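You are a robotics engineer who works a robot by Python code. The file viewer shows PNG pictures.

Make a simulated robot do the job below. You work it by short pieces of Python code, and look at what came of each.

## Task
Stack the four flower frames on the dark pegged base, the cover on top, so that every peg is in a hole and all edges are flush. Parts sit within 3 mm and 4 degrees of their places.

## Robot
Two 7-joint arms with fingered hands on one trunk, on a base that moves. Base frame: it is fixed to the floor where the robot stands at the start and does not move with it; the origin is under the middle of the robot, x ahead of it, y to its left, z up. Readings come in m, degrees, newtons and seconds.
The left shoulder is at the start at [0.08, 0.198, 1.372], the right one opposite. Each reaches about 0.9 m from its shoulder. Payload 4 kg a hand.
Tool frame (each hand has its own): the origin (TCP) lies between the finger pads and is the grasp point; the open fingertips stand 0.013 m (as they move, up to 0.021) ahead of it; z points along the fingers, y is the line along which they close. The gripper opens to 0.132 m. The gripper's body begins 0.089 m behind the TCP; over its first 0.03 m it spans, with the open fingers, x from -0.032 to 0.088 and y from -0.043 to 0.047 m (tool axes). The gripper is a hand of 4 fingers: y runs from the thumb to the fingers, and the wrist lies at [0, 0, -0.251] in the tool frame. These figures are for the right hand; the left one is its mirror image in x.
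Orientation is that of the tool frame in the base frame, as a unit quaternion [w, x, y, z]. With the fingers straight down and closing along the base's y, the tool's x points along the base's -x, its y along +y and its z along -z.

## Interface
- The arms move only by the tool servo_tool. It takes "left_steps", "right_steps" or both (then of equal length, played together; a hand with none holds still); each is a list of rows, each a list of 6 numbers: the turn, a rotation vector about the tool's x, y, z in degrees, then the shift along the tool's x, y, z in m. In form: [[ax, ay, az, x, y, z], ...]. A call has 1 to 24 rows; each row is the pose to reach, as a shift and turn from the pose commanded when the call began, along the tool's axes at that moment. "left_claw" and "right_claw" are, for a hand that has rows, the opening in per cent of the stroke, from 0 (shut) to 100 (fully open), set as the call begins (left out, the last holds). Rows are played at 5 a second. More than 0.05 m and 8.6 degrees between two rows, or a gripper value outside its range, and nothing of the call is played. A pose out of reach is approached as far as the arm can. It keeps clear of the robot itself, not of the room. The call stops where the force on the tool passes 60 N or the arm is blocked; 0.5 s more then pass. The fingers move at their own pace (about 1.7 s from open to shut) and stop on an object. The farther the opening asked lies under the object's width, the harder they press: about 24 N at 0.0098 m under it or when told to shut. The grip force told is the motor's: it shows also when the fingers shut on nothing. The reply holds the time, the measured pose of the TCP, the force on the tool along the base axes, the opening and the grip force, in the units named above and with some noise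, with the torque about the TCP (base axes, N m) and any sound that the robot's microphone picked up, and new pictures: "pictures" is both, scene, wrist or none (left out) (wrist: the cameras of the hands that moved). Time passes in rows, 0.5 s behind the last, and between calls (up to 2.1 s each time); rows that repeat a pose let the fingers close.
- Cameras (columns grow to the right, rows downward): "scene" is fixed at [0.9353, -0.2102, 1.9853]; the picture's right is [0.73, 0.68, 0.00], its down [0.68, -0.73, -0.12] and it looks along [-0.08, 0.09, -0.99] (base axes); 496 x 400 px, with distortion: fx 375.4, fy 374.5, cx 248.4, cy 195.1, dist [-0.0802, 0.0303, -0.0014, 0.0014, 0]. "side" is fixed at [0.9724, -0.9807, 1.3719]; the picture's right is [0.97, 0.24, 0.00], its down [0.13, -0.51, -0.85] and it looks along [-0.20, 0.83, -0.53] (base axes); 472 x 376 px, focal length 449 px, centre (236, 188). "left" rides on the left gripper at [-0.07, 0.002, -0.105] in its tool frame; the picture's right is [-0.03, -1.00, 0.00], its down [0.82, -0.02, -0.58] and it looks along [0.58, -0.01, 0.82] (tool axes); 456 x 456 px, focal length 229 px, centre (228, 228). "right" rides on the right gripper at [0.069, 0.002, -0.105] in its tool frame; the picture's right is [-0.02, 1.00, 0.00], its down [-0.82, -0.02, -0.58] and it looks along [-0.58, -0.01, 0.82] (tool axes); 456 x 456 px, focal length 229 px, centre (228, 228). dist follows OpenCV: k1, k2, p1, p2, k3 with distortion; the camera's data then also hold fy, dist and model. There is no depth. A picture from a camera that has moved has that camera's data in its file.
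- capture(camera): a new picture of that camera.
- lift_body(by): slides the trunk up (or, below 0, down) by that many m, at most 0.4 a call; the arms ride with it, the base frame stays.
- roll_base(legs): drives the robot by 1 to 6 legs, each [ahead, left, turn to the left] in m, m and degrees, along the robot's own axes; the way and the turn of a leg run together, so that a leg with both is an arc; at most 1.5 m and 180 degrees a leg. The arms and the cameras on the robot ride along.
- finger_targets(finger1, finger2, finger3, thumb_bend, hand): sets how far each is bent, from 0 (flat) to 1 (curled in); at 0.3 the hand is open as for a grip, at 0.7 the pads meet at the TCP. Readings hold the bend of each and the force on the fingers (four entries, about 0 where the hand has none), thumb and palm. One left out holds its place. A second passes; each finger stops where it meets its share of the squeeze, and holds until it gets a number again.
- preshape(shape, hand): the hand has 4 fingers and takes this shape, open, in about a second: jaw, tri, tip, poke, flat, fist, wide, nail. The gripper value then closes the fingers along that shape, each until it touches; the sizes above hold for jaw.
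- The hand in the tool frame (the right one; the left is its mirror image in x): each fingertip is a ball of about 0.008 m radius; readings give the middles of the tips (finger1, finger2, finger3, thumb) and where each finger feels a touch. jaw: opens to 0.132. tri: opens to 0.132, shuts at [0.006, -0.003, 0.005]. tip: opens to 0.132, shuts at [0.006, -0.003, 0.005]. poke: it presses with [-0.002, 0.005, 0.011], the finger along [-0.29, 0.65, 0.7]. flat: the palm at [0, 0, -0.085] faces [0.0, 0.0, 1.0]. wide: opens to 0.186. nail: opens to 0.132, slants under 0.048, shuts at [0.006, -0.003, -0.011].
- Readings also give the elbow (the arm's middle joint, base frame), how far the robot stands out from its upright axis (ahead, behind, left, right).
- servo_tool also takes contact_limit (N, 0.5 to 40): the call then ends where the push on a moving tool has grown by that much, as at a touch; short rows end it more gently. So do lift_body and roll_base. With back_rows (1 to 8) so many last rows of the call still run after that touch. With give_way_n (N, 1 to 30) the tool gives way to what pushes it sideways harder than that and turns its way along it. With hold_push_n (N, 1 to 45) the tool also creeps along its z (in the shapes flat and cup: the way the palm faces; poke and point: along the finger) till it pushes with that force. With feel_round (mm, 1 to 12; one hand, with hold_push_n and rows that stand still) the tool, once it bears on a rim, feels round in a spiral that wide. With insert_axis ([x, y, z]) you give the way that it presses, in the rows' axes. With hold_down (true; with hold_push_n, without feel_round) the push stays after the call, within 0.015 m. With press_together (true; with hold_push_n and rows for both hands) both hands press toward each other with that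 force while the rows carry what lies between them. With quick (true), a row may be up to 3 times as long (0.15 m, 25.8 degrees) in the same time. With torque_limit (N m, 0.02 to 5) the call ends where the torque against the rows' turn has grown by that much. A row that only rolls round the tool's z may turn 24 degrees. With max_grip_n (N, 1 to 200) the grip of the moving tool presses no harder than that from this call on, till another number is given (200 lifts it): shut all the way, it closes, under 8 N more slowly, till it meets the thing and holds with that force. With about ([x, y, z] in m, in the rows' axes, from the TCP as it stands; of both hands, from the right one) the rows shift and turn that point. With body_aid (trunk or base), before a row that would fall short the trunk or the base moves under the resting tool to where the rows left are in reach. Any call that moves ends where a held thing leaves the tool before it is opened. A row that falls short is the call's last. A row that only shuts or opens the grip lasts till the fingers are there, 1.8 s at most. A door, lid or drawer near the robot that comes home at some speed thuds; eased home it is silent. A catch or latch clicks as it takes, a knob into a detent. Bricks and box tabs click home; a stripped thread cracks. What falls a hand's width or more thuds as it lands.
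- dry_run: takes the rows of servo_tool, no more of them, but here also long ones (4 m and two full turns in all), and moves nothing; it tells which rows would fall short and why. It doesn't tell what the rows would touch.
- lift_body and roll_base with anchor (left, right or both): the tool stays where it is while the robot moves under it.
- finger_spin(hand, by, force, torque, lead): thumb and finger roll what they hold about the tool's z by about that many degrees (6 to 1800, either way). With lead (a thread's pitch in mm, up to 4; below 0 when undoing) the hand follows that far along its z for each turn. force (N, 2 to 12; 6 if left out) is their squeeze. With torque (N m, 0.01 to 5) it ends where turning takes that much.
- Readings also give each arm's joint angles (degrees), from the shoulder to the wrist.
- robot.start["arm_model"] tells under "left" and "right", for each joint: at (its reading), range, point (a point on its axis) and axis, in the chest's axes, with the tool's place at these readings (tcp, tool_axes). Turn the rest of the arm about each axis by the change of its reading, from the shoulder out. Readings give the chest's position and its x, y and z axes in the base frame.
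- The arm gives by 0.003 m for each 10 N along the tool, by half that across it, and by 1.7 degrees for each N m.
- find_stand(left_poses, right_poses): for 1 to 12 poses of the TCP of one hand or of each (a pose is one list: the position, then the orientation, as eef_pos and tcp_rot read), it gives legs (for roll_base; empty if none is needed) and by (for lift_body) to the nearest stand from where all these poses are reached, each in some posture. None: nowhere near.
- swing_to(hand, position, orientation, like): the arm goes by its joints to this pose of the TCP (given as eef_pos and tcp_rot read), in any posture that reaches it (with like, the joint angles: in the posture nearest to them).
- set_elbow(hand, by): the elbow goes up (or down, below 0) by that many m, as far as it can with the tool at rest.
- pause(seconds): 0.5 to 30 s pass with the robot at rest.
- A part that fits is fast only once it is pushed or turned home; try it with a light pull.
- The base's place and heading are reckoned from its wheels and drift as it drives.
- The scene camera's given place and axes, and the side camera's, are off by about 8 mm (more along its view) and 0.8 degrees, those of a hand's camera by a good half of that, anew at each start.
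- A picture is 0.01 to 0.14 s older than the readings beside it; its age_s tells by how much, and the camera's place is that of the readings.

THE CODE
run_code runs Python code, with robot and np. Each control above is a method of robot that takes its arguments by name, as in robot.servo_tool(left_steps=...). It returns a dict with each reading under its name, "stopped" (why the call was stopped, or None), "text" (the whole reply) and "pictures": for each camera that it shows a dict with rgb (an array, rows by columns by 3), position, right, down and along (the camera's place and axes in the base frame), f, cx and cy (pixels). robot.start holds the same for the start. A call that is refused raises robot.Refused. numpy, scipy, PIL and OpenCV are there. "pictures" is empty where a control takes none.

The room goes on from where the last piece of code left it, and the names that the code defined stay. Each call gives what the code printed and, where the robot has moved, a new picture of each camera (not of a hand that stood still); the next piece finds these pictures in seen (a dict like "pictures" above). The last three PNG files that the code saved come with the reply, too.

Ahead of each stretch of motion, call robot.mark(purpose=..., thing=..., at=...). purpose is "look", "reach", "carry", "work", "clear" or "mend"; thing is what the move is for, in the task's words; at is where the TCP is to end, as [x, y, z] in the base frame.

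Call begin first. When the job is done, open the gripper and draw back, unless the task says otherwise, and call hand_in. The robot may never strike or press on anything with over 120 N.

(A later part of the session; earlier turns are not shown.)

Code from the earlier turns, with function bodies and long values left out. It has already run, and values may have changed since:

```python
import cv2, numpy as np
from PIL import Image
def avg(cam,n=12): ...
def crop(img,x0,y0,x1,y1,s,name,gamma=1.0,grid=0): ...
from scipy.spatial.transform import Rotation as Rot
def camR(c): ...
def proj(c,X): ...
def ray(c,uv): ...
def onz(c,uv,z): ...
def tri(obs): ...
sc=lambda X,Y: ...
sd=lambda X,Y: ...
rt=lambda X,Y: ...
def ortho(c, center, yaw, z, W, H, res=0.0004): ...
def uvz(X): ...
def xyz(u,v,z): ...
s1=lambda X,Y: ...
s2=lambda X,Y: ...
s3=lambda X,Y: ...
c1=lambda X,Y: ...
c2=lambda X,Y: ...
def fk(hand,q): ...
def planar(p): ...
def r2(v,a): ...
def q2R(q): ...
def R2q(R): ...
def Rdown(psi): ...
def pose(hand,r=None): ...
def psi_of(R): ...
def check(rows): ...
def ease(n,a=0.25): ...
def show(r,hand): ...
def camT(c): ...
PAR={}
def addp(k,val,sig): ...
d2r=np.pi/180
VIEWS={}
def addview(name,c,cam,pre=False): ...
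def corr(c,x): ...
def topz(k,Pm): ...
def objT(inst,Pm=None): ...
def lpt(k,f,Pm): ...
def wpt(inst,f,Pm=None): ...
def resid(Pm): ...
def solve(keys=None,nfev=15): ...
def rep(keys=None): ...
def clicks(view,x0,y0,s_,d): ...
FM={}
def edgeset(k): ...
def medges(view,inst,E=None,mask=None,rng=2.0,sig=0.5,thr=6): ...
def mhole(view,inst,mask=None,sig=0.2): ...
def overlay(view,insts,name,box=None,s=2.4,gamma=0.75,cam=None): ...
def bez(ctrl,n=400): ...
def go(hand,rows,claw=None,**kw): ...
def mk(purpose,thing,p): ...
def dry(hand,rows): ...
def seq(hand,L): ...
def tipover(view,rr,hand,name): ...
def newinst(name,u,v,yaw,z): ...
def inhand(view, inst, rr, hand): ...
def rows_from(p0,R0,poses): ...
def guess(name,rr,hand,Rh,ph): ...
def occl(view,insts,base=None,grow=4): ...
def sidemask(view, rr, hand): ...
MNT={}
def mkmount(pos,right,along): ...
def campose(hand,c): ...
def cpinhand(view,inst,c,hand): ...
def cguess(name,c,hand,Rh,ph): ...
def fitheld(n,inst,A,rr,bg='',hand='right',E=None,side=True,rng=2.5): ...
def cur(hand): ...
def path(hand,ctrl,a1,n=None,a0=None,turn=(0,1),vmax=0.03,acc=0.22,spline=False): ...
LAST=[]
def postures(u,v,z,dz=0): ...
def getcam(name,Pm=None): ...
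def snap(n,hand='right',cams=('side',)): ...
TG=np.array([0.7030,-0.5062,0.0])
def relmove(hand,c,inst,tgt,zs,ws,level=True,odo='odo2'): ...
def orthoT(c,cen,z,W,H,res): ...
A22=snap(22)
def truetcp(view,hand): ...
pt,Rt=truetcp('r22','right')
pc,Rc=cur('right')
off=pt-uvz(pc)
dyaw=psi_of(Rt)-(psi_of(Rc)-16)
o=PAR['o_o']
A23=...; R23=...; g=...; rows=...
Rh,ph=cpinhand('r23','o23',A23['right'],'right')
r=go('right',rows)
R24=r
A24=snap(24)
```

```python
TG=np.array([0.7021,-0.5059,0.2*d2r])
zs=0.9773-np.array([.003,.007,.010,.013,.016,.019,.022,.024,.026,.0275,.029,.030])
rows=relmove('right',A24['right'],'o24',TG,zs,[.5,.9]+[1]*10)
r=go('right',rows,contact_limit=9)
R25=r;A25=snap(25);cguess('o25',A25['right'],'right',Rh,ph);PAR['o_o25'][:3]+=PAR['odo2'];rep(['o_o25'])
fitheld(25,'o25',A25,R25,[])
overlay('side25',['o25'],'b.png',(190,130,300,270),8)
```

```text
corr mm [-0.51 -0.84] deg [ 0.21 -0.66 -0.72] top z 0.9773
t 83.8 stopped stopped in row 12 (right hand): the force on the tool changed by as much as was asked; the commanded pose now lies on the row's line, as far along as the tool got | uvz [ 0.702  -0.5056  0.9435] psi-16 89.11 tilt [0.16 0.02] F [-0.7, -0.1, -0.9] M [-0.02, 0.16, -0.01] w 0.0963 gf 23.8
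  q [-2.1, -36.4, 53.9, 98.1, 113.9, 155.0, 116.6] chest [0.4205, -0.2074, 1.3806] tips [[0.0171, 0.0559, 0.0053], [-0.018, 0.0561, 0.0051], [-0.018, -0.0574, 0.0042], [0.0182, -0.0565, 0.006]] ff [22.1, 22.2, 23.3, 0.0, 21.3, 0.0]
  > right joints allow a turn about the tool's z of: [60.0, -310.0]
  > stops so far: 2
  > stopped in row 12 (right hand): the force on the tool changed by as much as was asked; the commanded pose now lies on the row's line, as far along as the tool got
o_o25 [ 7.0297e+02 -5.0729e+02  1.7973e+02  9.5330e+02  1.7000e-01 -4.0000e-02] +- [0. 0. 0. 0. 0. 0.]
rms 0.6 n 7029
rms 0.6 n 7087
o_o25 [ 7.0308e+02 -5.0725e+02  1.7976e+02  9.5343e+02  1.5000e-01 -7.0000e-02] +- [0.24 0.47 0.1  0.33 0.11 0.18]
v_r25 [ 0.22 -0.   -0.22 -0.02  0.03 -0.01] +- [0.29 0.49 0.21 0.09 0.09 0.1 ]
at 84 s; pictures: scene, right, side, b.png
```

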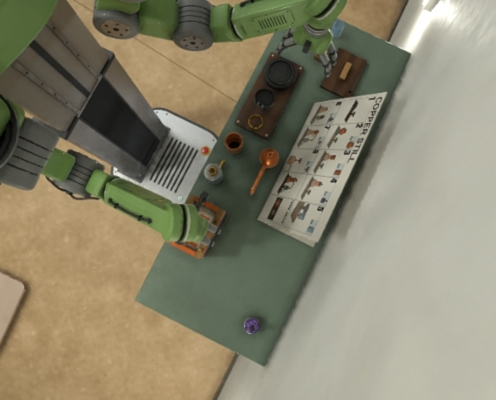

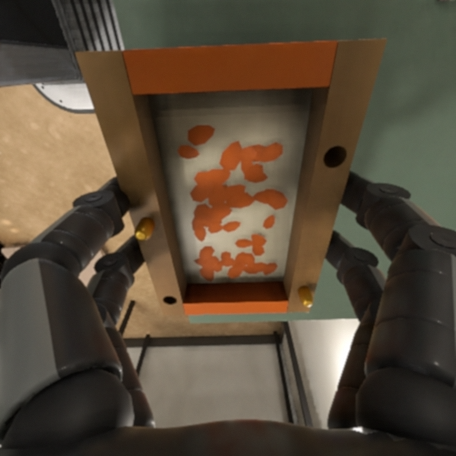

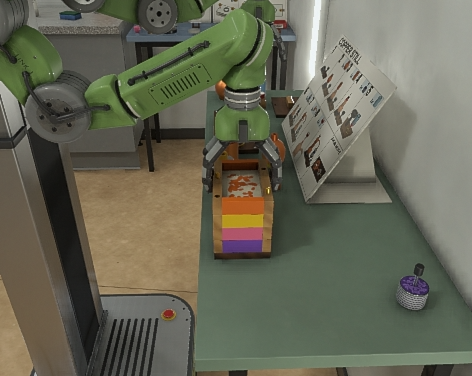

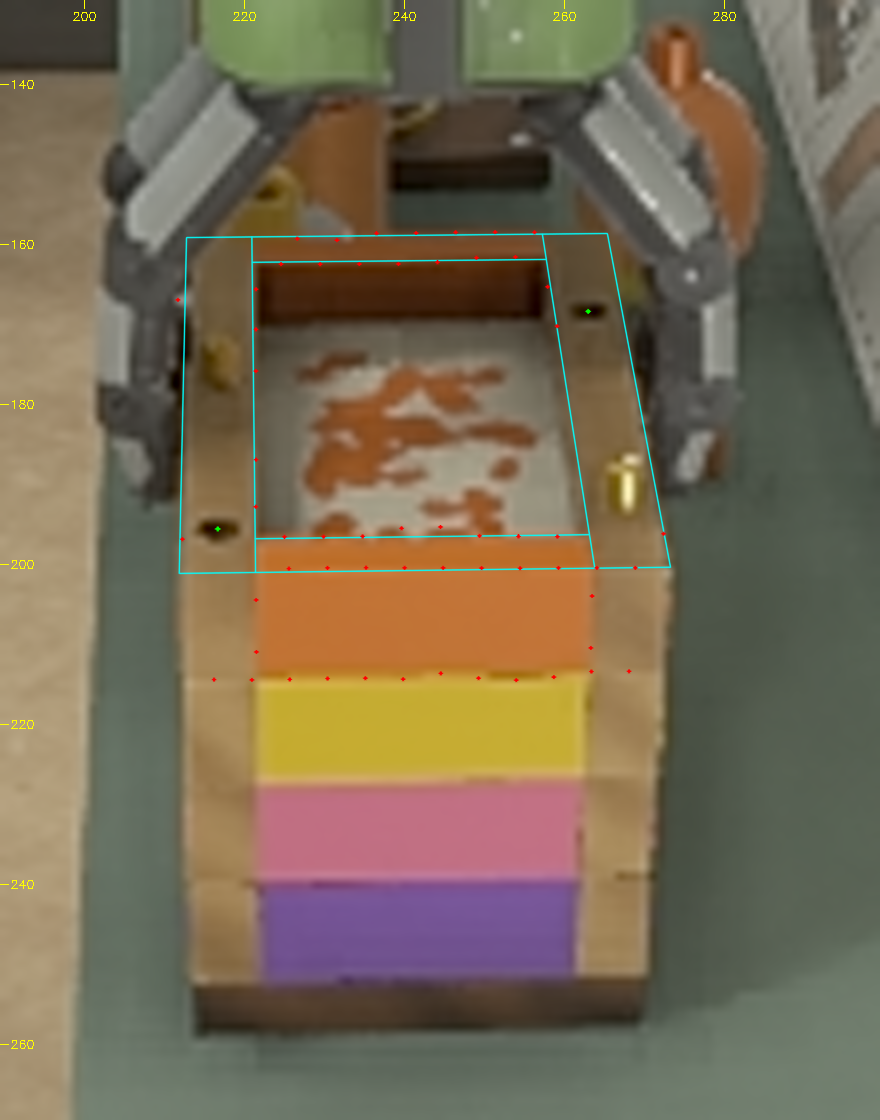

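```python
p=uvz(cur('right')[0])
mk('clear','orange flower frame',[0.85,-0.81,0.975])
r=go('right',[[0]*6],claw=92)
R26=r;A26=snap(26);cguess('o26',A26['right'],'right',Rh,ph);PAR['o_o26'][:3]+=PAR['odo2']
fitheld(26,'o26',A26,R26,[])
# cover as the left camera sees it from the new stand
AL=snap(26,'left',())
for it in range(2):
    medges('l26','c',mask=FM['left'],rng=4 if it==0 else 2);mhole('l26','c');solve(['v_l26'])
rep(['v_l26','o_c'])
p=uvz(cur('right')[0]);H=1.005
rr_=path('right',[[p[0],p[1],H-.005],[p[0],p[1],H],[p[0],p[1],H],[.84,-.50,H+.01],[.86,-.55,H],[.87,-.68,.99],[0.85,-0.81,0.975]],90,a0=90,n=20,acc=.25)
print(np.round(LAST,3))
oc=PAR['o_c'];gl=[oc[0],oc[1],0.90]
ll_=path('left',[[0.80,0.13,1.02],[gl[0],gl[1],1.0],[gl[0],gl[1],0.95],gl],-90+oc[2]/d2r,a0=-90,n=20,acc=.3)
print(np.round(LAST,3))
print(check(rr_),check(ll_),robot.dry_run(right_steps=rr_,left_steps=ll_)['text'])
```

```text
t 85.2 stopped None | uvz [ 0.7021 -0.5057  0.9431] psi-16 89.11 tilt [ 0.41 -0.03] F [-0.4, 0.4, 0.3] M [0.0, 0.0, 0.0] w 0.1203 gf 0.0
  q [-2.1, -36.2, 53.3, 98.6, 114.2, 154.6, 117.0] chest [0.4205, -0.2074, 1.3806] tips [[0.0188, 0.0683, 0.0049], [-0.0178, 0.069, 0.005], [-0.0174, -0.0693, 0.005], [0.0184, -0.0701, 0.0051]] ff [0.0, 0.1, 0.0, 0.1, 0.0, 0.0]
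  > right joints allow a turn about the tool's z of: [60.0, -310.0]
  > stops so far: 2
rms 0.59 n 7249
rms 0.6 n 7322
o_o26 [ 7.0255e+02 -5.0683e+02  1.7984e+02  9.5292e+02  1.4000e-01 -5.0000e-02] +- [0.22 0.47 0.1  0.32 0.11 0.18]
v_r26 [ 0.88 -0.01 -0.54 -0.02  0.11 -0.02] +- [0.28 0.49 0.21 0.09 0.09 0.1 ]
rms 0.62 n 7366
rms 0.59 n 7363
v_l26 [ 1.29 -0.18 -0.67  0.12  0.18  0.2 ] +- [0.37 0.39 0.39 0.07 0.07 0.07]
o_c [8.9016e+02 1.4553e+02 2.8000e-01] +- [1.81 2.23 0.31]
[[ 0.702 -0.507  0.946 89.014]
 [ 0.702 -0.507  0.955 89.034]
 [ 0.703 -0.507  0.97  89.067]
 [ 0.707 -0.507  0.99  89.114]
 [ 0.729 -0.509  1.002 89.173]
 [ 0.758 -0.516  1.005 89.24 ]
 [ 0.784 -0.528  1.006 89.306]
 [ 0.808 -0.546  1.005 89.372]
 [ 0.827 -0.568  1.003 89.438]
 [ 0.84  -0.594  1.    89.504]
 [ 0.849 -0.622  0.997 89.57 ]
 [ 0.855 -0.65   0.994 89.636]
 [ 0.858 -0.679  0.99  89.703]
 [ 0.858 -0.708  0.987 89.769]
 [ 0.857 -0.738  0.983 89.835]
 [ 0.856 -0.764  0.98  89.894]
 [ 0.853 -0.784  0.978 89.941]
 [ 0.852 -0.799  0.976 89.974]
 [ 0.85  -0.807  0.975 89.993]
 [ 0.85  -0.81   0.975 90.   ]]
[[ 7.7000e-01  4.3000e-02  1.0200e+00 -9.0402e+01]
 [ 7.7100e-01  4.7000e-02  1.0200e+00 -9.0390e+01]
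 [ 7.7400e-01  5.4000e-02  1.0200e+00 -9.0369e+01]
 [ 7.7800e-01  6.2000e-02  1.0200e+00 -9.0341e+01]
 [ 7.8500e-01  7.3000e-02  1.0190e+00 -9.0304e+01]
 [ 7.9400e-01  8.6000e-02  1.0170e+00 -9.0260e+01]
 [ 8.0500e-01  9.8000e-02  1.0150e+00 -9.0211e+01]
 [ 8.1800e-01  1.0900e-01  1.0110e+00 -9.0162e+01]
 [ 8.3100e-01  1.1900e-01  1.0060e+00 -9.0113e+01]
 [ 8.4400e-01  1.2700e-01  9.9900e-01 -9.0065e+01]
 [ 8.5700e-01  1.3400e-01  9.9000e-01 -9.0016e+01]
 [ 8.6800e-01  1.3900e-01  9.7900e-01 -8.9967e+01]
 [ 8.7800e-01  1.4200e-01  9.6600e-01 -8.9919e+01]
 [ 8.8500e-01  1.4400e-01  9.5000e-01 -8.9870e+01]
 [ 8.8800e-01  1.4500e-01  9.3500e-01 -8.9825e+01]
 [ 8.9000e-01  1.4500e-01  9.2300e-01 -8.9789e+01]
 [ 8.9000e-01  1.4600e-01  9.1300e-01 -8.9761e+01]
 [ 8.9000e-01  1.4600e-01  9.0600e-01 -8.9740e+01]
 [ 8.9000e-01  1.4600e-01  9.0100e-01 -8.9728e+01]
 [ 8.9000e-01  1.4600e-01  9.0000e-01 -8.9724e+01]]
(20, np.float64(0.0294), np.float64(0.07)) (20, np.float64(0.017), np.float64(0.05)) every row is in reach
left fingertips at the last pose, as now bent (base frame): [[0.74, 0.381, 0.895], [0.75, 0.347, 0.895], [0.892, 0.388, 0.896], [0.882, 0.423, 0.895]]
right fingertips at the last pose, as now bent (base frame): [[1.103, -0.505, 0.969], [1.113, -0.54, 0.969], [0.981, -0.578, 0.968], [0.971, -0.544, 0.969]]
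at 85 s; pictures: scene, right, side
```

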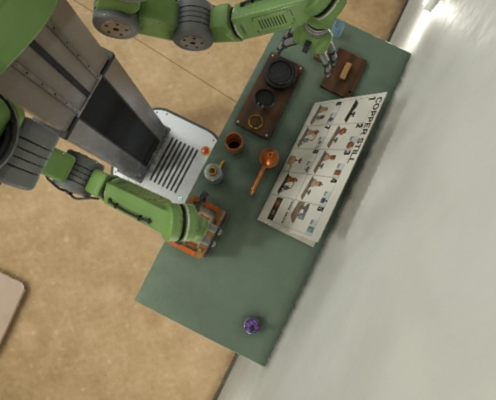

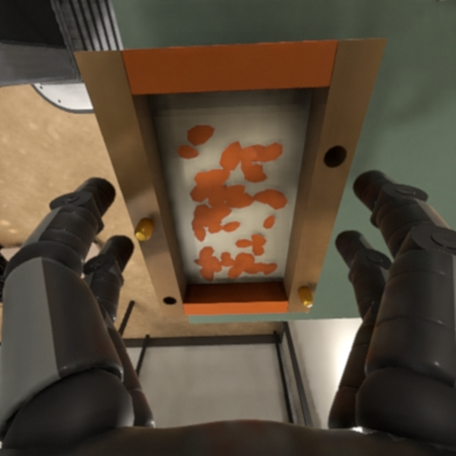

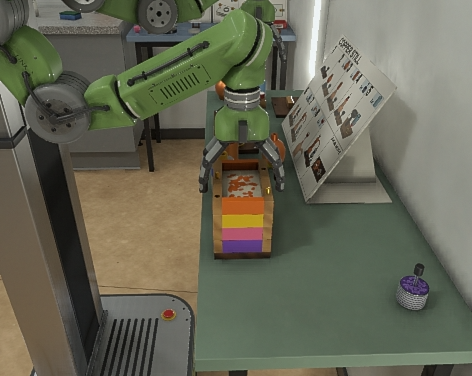

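```python
mk('reach','cover',[gl[0],gl[1],0.854])
r=robot.servo_tool(right_steps=rr_,left_steps=ll_,left_claw=36);show(r,'right');show(r,'left')
R27=r;A27=snap(27,'left',('side',))
overlay('l27',['c'],'a.png',gamma=.6);overlay('side27',['o26'],'b.png',(190,130,300,270),8)
```

```text
t 89.6 stopped None | uvz [ 0.8524 -0.8071  0.9722] psi-16 90.1 tilt [-0.05  0.32] F [0.7, -0.4, -0.2] M [-0.03, -0.01, -0.02] w 0.1209 gf 0.0
  q [34.6, 19.2, 36.7, 52.8, 126.7, 139.6, 91.5] chest [0.4242, -0.2084, 1.385] tips [[0.0188, 0.0683, 0.0049], [-0.0178, 0.069, 0.005], [-0.0174, -0.0693, 0.005], [0.0184, -0.0701, 0.0051]] ff [0.0, 0.0, 0.0, 0.0, 0.1, 0.1]
  > left joints allow a turn about the tool's z of: [110.0, -240.0]
  > right joints allow a turn about the tool's z of: [80.0, -280.0]
  > stops so far: 2
t 89.6 stopped None | uvz [0.8905 0.1443 0.8992] psi-16 -89.9 tilt [ 0.09 -0.07] F [0.5, 0.2, 0.2] M [-0.04, 0.01, -0.02] w 0.0476 gf 0.0
  q [30.0, 23.4, 31.1, 40.4, 141.1, 116.4, -68.6] chest [0.4242, -0.2084, 1.385] tips [[-0.0177, 0.0311, 0.0052], [0.0176, 0.0313, 0.0048], [0.0179, -0.0311, 0.0044], [-0.0183, -0.0316, 0.0053]] ff [0.1, 0.0, 0.0, 0.0, 0.0, 0.0]
  > left joints allow a turn about the tool's z of: [110.0, -240.0]
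  > right joints allow a turn about the tool's z of: [80.0, -280.0]
  > stops so far: 2
at 90 s; pictures: scene, right, left, side, a.png, b.png
```

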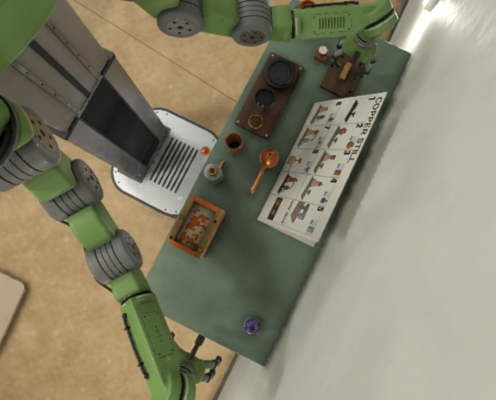

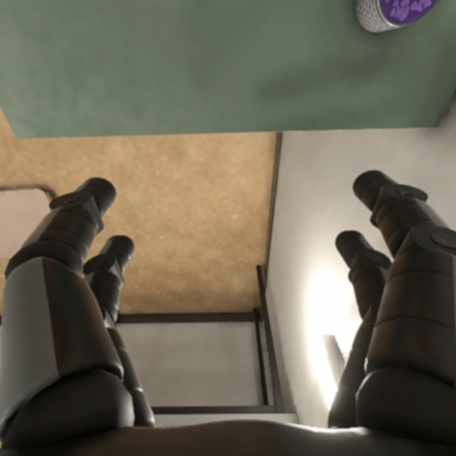

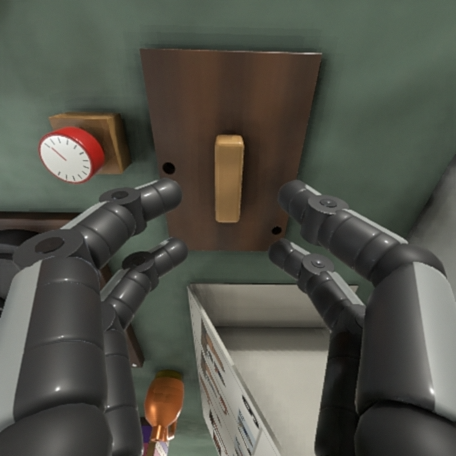

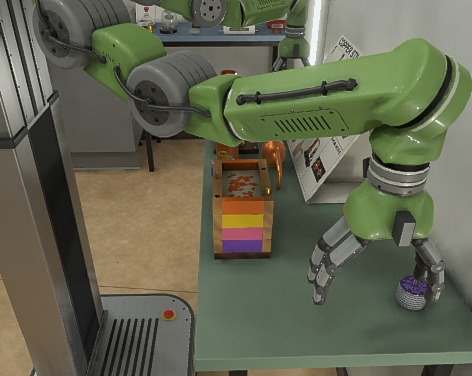

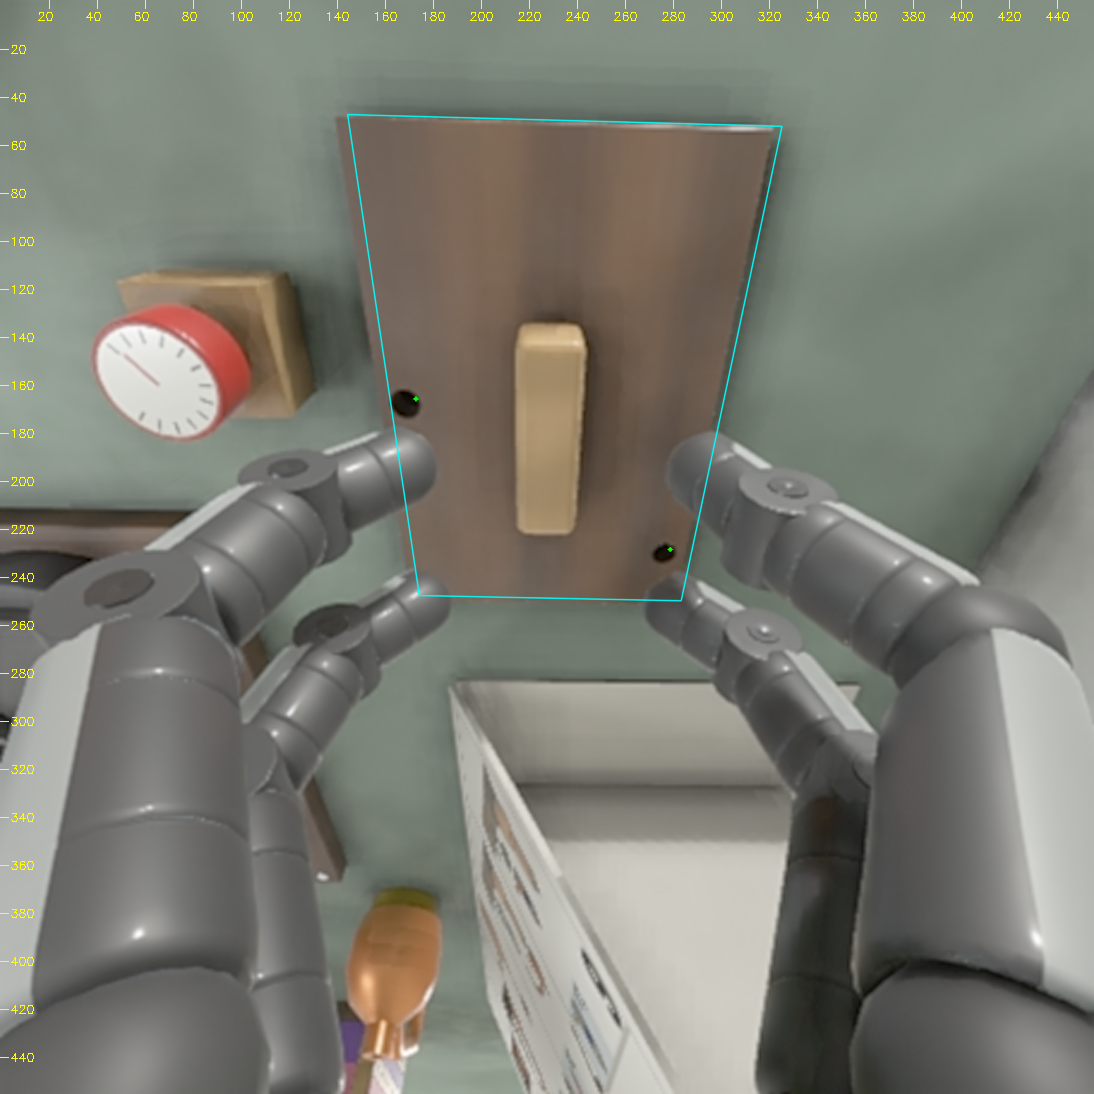

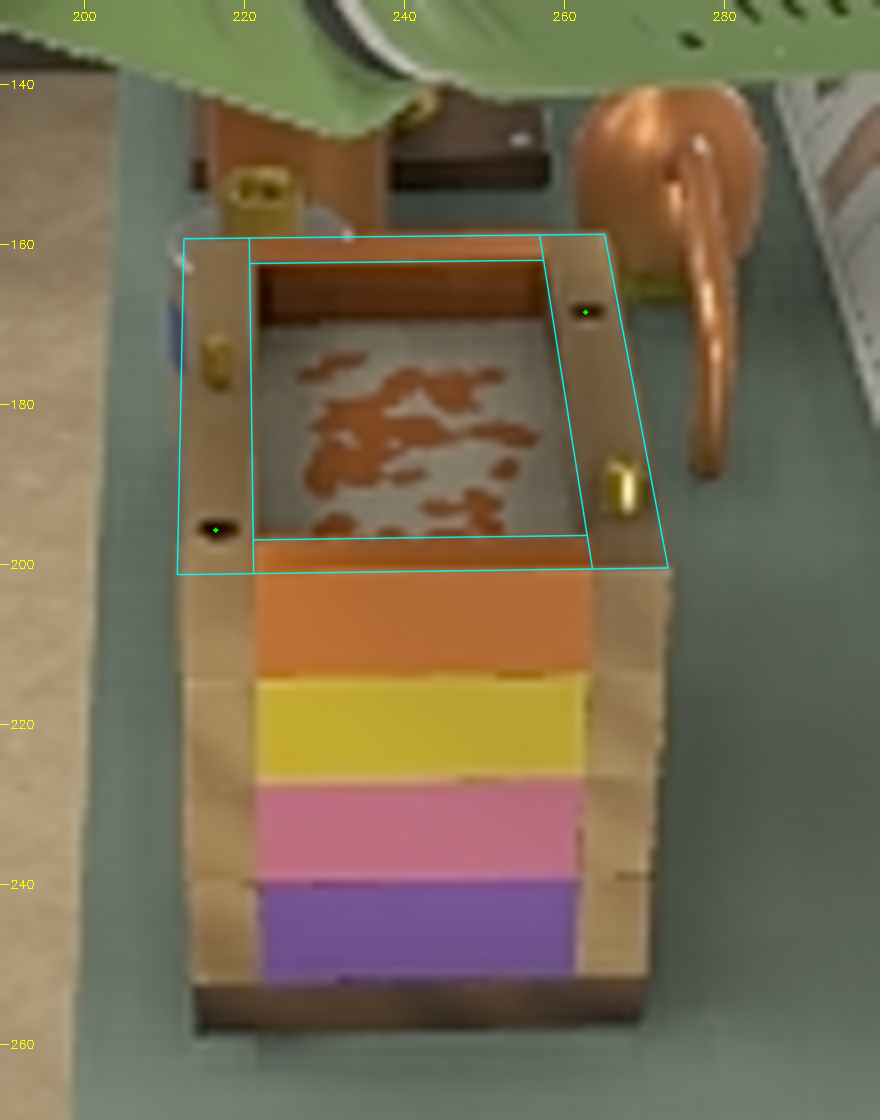

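```python
FM['l36']=np.zeros((456,456),np.uint8)
cv2.fillPoly(FM['l36'],[np.array([[0,230],[95,185],[160,175],[187,180],[187,215],[192,240],[192,265],[140,300],[125,350],[150,456],[0,456]]),np.array([[456,250],[345,190],[300,175],[272,180],[272,215],[264,240],[264,265],[320,320],[310,456],[456,456]])],1)
clicks('l27',0,0,2.4,{'c_h1':(406,403),'c_h2':(664,553),'c_c1':(336,117),'c_c2':(773,127)})
ks=['c_left','v_l1','v_l26','v_l27','o_c','hc','holes_c']
solve(ks)
medges('l27','c',mask=FM['l36']);mhole('l27','c');solve(ks);rep(ks)
print('cover top',topz('c',PAR))
c1_=getcam('l1');c27=getcam('l27')
f1=lambda X,Y:np.array([265+X/6-.5,Y/6-.5]);f2=lambda X,Y:np.array([X/2.4-.5,Y/2.4-.5])
print(tri([(c1_,f1(535,450)),(c27,f2(551,348))]),tri([(c1_,f1(432,824)),(c27,f2(546,531))]))
pt,Rt=truetcp('l27','left');print('tcp',pt,psi_of(Rt),uvz(cur('left')[0]))
# fingertips against the model
c=getcam('l27')
im=crop(c['rgb'],140,120,320,280,6,'a.png',.6)
for t in R27['left_fingertips']:
    X=pt+Rt@np.array(t); d=X-c['position'];d/=np.linalg.norm(d);e1=np.cross(d,[0,0,1.]);e1/=np.linalg.norm(e1);e2=np.cross(d,e1)
    for a in np.arange(0,6.28,.15):
        w=proj(c,X+.008*(np.cos(a)*e1+np.sin(a)*e2))[0]; cv2.circle(im,(int((w[0]-140+.5)*6),int((w[1]-120+.5)*6)),1,(0,255,255),-1)
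Image.fromarray(im).save('a.png')
```

```text
rms 0.6 n 7371
rms 0.59 n 7421
c_left [ 2.44 -0.32  2.54 -0.08 -0.1   0.14] +- [0.87 1.35 0.74 0.15 0.18 0.19]
v_l1 [-1.02  0.45 -0.15 -0.07 -0.16 -0.09] +- [0.41 0.43 0.41 0.08 0.08 0.08]
v_l26 [ 0.38  0.01 -0.41  0.05  0.07  0.08] +- [0.42 0.43 0.44 0.08 0.08 0.09]
v_l27 [ 0.7  -0.47  0.63  0.02  0.08  0.02] +- [0.4  0.43 0.43 0.09 0.09 0.08]
o_c [8.9013e+02 1.4556e+02 2.4000e-01] +- [0.49 0.9  0.23]
hc [11.81] +- [1.01]
holes_c [  4.96 -50.14] +- [0.16 0.2 ]
cover top 0.8378387327369894
(array([0.89009877, 0.17428813, 0.85868333]), [array([0.1, 0.3]), array([-0.2, -0.4])]) (array([0.89044594, 0.11696262, 0.85724354]), [array([-0.1, -0.2]), array([0.2, 0.2])])
tcp [0.88803912 0.14502137 0.89984192] -89.75623562126802 [0.88980978 0.1450942  0.90065173]
at 90 s; pictures: a.png
```

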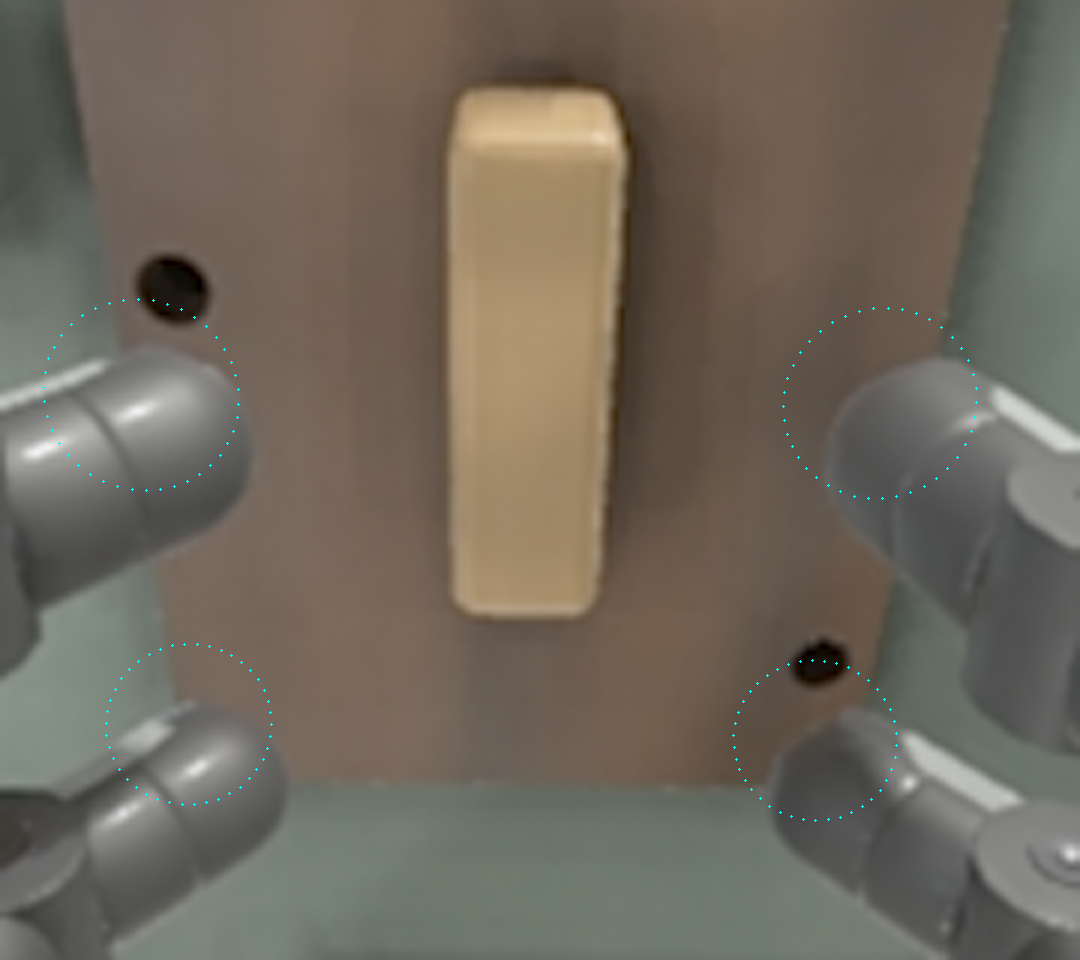

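```python
pc,Rc=cur('left');pc=uvz(pc)
g=pc+np.array([-0.0003,0.001,0.8525-pt[2]])
rows=path('left',[[g[0],g[1],0.89],[g[0],g[1],0.87],g],psi_of(Rc)-16,a0=-90,n=8,acc=.3)
r=go('left',rows,contact_limit=4)
print(uvz(cur('left')[0])-g)
if r['stopped'] is None:
    r=go('left',[[0]*6],claw=0)
R28=r;A28=snap(28,'left',('side',));print(r.get('left_touch'))
overlay('l28',['c'],'a.png',gamma=.6)
```

```text
t 92.1 stopped None | uvz [0.8904 0.1453 0.8508] psi-16 -89.9 tilt [-0.09  0.07] F [-0.1, 1.4, -0.6] M [0.03, 0.01, -0.03] w 0.0476 gf 0.1
  q [30.0, 27.3, 22.6, 37.6, 146.5, 105.8, -63.3] chest [0.4244, -0.2084, 1.385] tips [[-0.0177, 0.0311, 0.0052], [0.0176, 0.0313, 0.0048], [0.0179, -0.0311, 0.0044], [-0.0183, -0.0316, 0.0053]] ff [0.0, 0.0, 0.1, 0.0, 0.0, 0.0]
  > left joints allow a turn about the tool's z of: [110.0, -230.0]
  > stops so far: 2
[ 0.0012601  -0.00042774 -0.00137423]
t 94.0 stopped None | uvz [0.8903 0.1452 0.851 ] psi-16 -89.9 tilt [ 0. -0.] F [0.7, -0.3, -0.1] M [0.01, 0.05, 0.0] w 0.0143 gf 24.0
  q [30.0, 27.2, 22.7, 37.7, 146.5, 105.9, -63.3] chest [0.4242, -0.2085, 1.385] tips [[-0.0182, 0.017, 0.004], [0.018, 0.0173, 0.0056], [0.0179, -0.0125, 0.0044], [-0.0178, -0.0141, 0.0053]] ff [3.5, 3.7, 4.0, 0.0, 3.6, 0.1]
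  > left joints allow a turn about the tool's z of: [110.0, -230.0]
  > stops so far: 2
[[-0.0185, 0.0107, 0.0049], [0.0178, 0.0111, 0.0056], [0.0179, -0.0073, 0.0051], [-0.0178, -0.0073, 0.0056]]
at 94 s; pictures: scene, left, side, a.png
```

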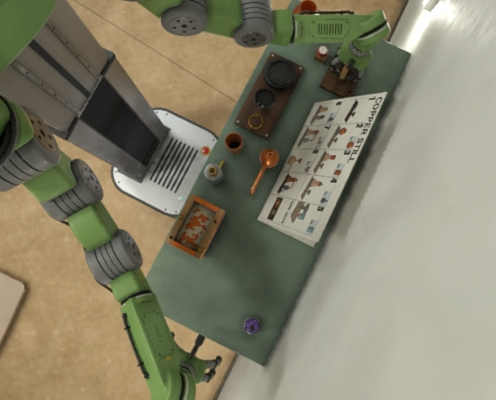

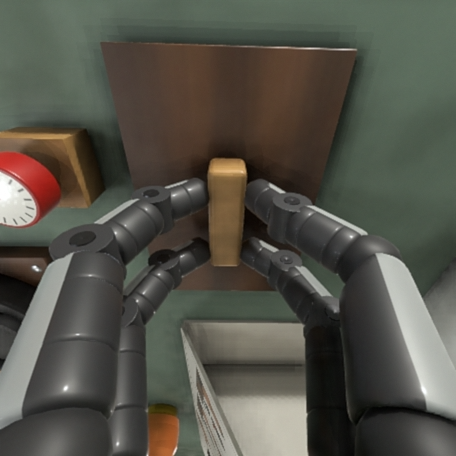

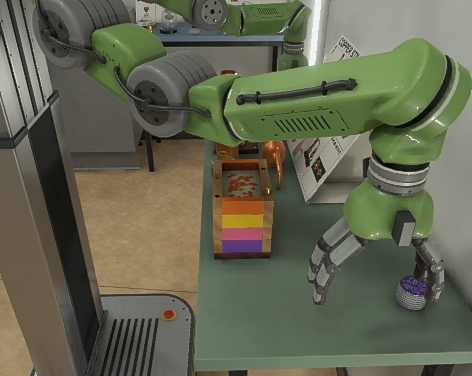

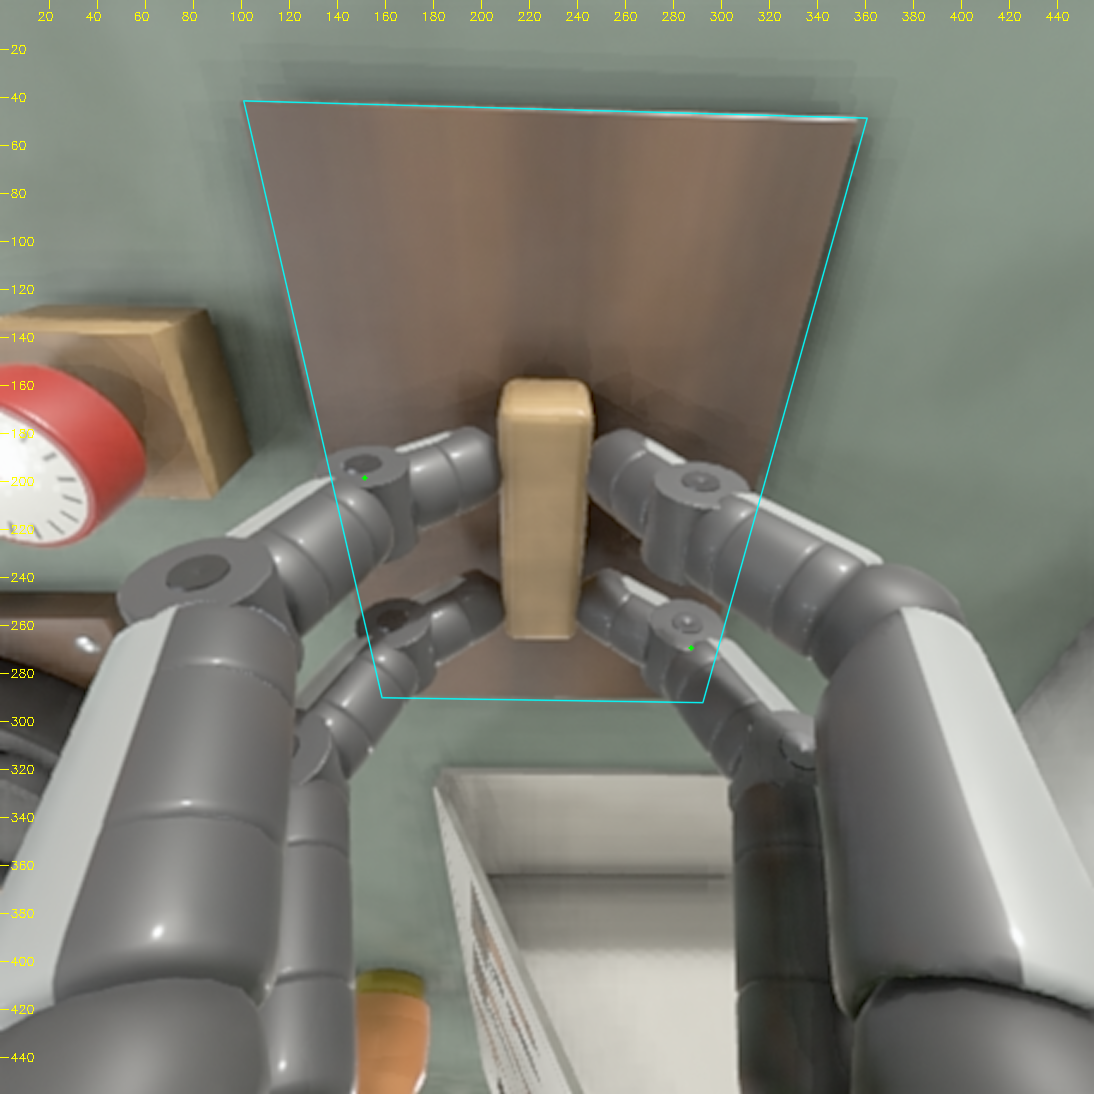

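```python
p=uvz(cur('left')[0])
mk('carry','cover',[TG[0],TG[1],0.979])
rows=path('left',[[p[0],p[1],0.90],[p[0]-.005,p[1],0.95],[0.835,0.125,0.985]],-90,a0=-90,n=10,acc=.35)
print(np.round(LAST,3),dry('left',rows))
r=go('left',rows)
R29=r;A29=snap(29,'left',('side',))
FM['lh']=np.zeros((456,456),np.uint8)
cv2.fillPoly(FM['lh'],[np.array([[0,250],[45,225],[125,180],[200,170],[250,170],[315,185],[410,240],[456,300],[456,456],[300,456],[300,325],[268,275],[240,270],[210,270],[180,275],[150,325],[150,456],[0,456]])],1)
def fitcover(v,inst,rng=5):
    for it in range(3):
        medges(v,inst,mask=FM['lh'],rng=rng if it==0 else 2,thr=4);solve(['o_'+inst])
    rep(['o_'+inst])
newinst('c28',*PAR['o_c'],topz('c',PAR));fitcover('l28','c28')
Rc_,pc_=cpinhand('l28','c28',A28['left'],'left');print(pc_,Rc_[:,1],Rc_[:,2])
cguess('c29',A29['left'],'left',Rc_,pc_);PAR['o_c29'][:3]+=PAR['odo2'];fitcover('l29','c29',7)
Rc_,pc_=cpinhand('l29','c29',A29['left'],'left');print(pc_,Rc_[:,1],Rc_[:,2])
overlay('l29',['c29'],'a.png',gamma=.6)
```

```text
[[  0.891   0.146   0.856 -89.952]
 [  0.89    0.146   0.866 -89.955]
 [  0.89    0.145   0.882 -89.961]
 [  0.887   0.145   0.905 -89.968]
 [  0.88    0.142   0.928 -89.976]
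 [  0.87    0.139   0.948 -89.983]
 [  0.857   0.134   0.966 -89.99 ]
 [  0.845   0.129   0.977 -89.996]
 [  0.838   0.126   0.983 -89.999]
 [  0.835   0.125   0.985 -90.   ]] every row is in reach
t 96.4 stopped None | uvz [0.8343 0.1254 0.9854] psi-16 -90.06 tilt [ 0.37 -0.28] F [0.0, 0.4, -1.8] M [0.05, 0.0, 0.02] w 0.0135 gf 23.9
  q [31.7, 3.3, 58.0, 48.6, 125.2, 141.8, -86.6] chest [0.424, -0.2087, 1.385] tips [[-0.0184, 0.0148, 0.0045], [0.0176, 0.0142, 0.0052], [0.0181, -0.0126, 0.0045], [-0.0182, -0.0124, 0.0043]] ff [22.0, 21.5, 20.7, 0.0, 22.7, 0.1]
  > left joints allow a turn about the tool's z of: [100.0, -270.0]
  > stops so far: 2
rms 0.6 n 7473
rms 0.59 n 7473
rms 0.59 n 7473
o_c28 [8.8896e+02 1.4568e+02 1.5000e-01 8.3701e+02 1.9000e-01 1.1000e-01] +- [0.27 0.08 0.14 0.15 0.15 0.56]
[-0.00022553 -0.00101791  0.01511233] [-9.99998839e-01 -1.28855144e-03 -8.13402524e-04] [ 8.14928391e-04 -1.18409016e-03 -9.99998967e-01]
rms 0.59 n 7525
rms 0.59 n 7525
rms 0.59 n 7525
o_c29 [ 8.3382e+02  1.2576e+02  4.1000e-01  9.7100e+02 -6.0000e-01 -3.1000e-01] +- [0.27 0.08 0.13 0.15 0.15 0.56]
[ 0.00012837 -0.00123446  0.01428933] [-0.99996815  0.00455088  0.00655597] [-0.00654906  0.00153128 -0.99997738]
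at 96 s; pictures: scene, left, side, a.png
```

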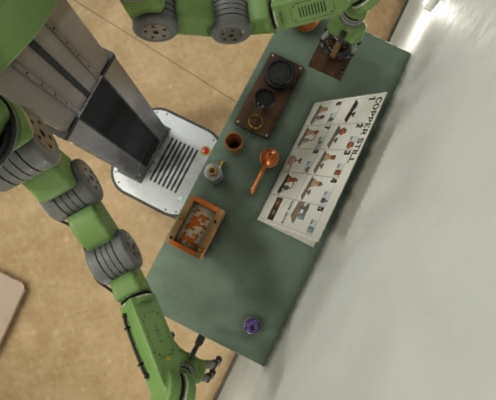

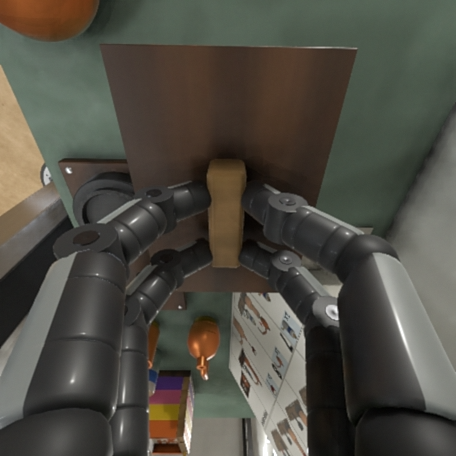

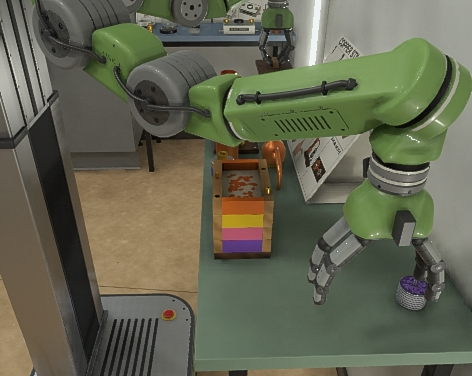

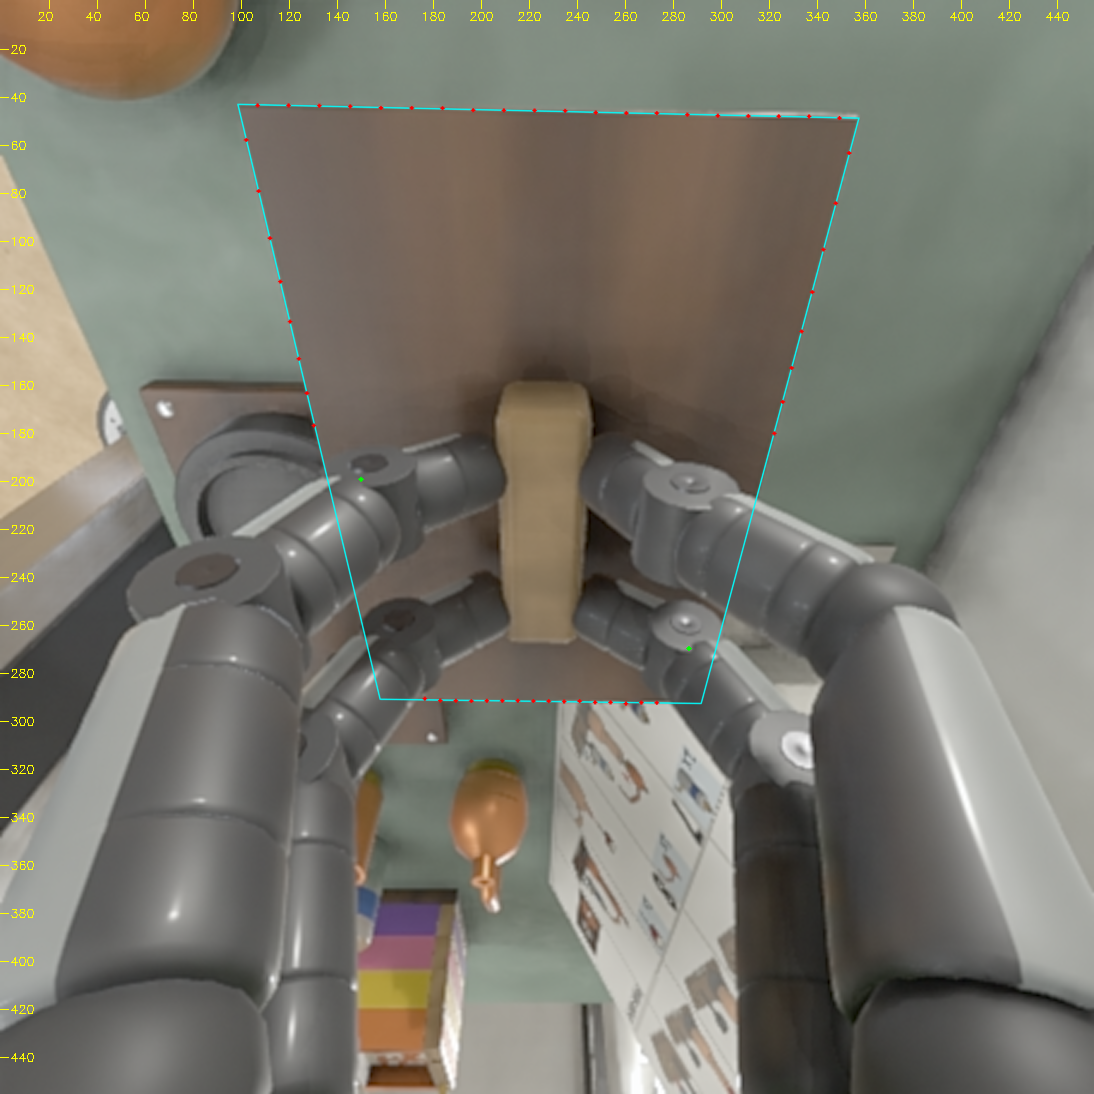

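```python
g1=[0.715,-0.335,1.005]
rows=path('left',[[0.82,0.05,1.005],[0.84,-0.10,1.008],[0.77,-0.20,1.008],g1],-90,a0=-90,n=18,acc=.25)
print(np.round(LAST,3));t=dry('left',rows);print(check(rows),t)
print(dry('left',seq('left',[(*x[:3],-90) for x in LAST[1::2]]+[(0.703,-0.507,1.005,-90),(0.703,-0.507,0.975,-90),(0.703,-0.507,1.03,-90),(0.72,-0.33,1.03,-90)])))
if 'every' in t:
    r=go('left',rows)
    R30=r;A30=snap(30,'left',('side',))
    cguess('c30',A30['left'],'left',Rc_,pc_);PAR['o_c30'][:3]+=PAR['odo2'];fitcover('l30','c30',4)
    overlay('l30',['c30','o26'],'a.png',gamma=.6);overlay('l30',['o26'],'b.png',(150,270,310,380),7,gamma=.6)
```

```text
[[ 8.3400e-01  1.2200e-01  9.8600e-01 -9.0029e+01]
 [ 8.3300e-01  1.1100e-01  9.8900e-01 -9.0029e+01]
 [ 8.3100e-01  9.1000e-02  9.9200e-01 -9.0027e+01]
 [ 8.2900e-01  6.4000e-02  9.9600e-01 -9.0026e+01]
 [ 8.2600e-01  2.9000e-02  1.0000e+00 -9.0024e+01]
 [ 8.2300e-01 -6.0000e-03  1.0020e+00 -9.0021e+01]
 [ 8.1800e-01 -4.1000e-02  1.0040e+00 -9.0019e+01]
 [ 8.1200e-01 -7.6000e-02  1.0050e+00 -9.0017e+01]
 [ 8.0400e-01 -1.1100e-01  1.0060e+00 -9.0015e+01]
 [ 7.9300e-01 -1.4500e-01  1.0070e+00 -9.0013e+01]
 [ 7.8200e-01 -1.7900e-01  1.0070e+00 -9.0010e+01]
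 [ 7.6800e-01 -2.1200e-01  1.0070e+00 -9.0008e+01]
 [ 7.5400e-01 -2.4500e-01  1.0070e+00 -9.0006e+01]
 [ 7.4000e-01 -2.7700e-01  1.0060e+00 -9.0004e+01]
 [ 7.2900e-01 -3.0200e-01  1.0060e+00 -9.0002e+01]
 [ 7.2100e-01 -3.2000e-01  1.0050e+00 -9.0001e+01]
 [ 7.1600e-01 -3.3100e-01  1.0050e+00 -9.0000e+01]
 [ 7.1500e-01 -3.3500e-01  1.0050e+00 -9.0000e+01]]
(18, np.float64(0.0357), np.float64(0.02)) every row is in reach
every row is in reach
t 100.8 stopped None | uvz [ 0.7167 -0.3347  1.0086] psi-16 -89.9 tilt [-0.14 -0.18] F [1.1, -0.1, -1.3] M [-0.01, -0.03, -0.02] w 0.0136 gf 23.5
  q [-36.1, -26.9, 73.9, 70.8, 107.1, 162.8, -36.6] chest [0.4238, -0.21, 1.3881] tips [[-0.0178, 0.0157, 0.0035], [0.0183, 0.0149, 0.0043], [0.0181, -0.0126, 0.0045], [-0.0182, -0.0124, 0.0043]] ff [22.3, 21.4, 20.6, 0.0, 23.1, 0.0]
  > left joints allow a turn about the tool's z of: [150.0, -210.0]
  > stops so far: 2
rms 0.59 n 7574
rms 0.59 n 7576
rms 0.59 n 7577
o_c30 [ 7.1603e+02 -3.3468e+02  8.4000e-01  9.9327e+02 -6.7000e-01  1.6000e-01] +- [0.27 0.08 0.13 0.15 0.15 0.57]
at 101 s; pictures: scene, left, side, a.png, b.png
```

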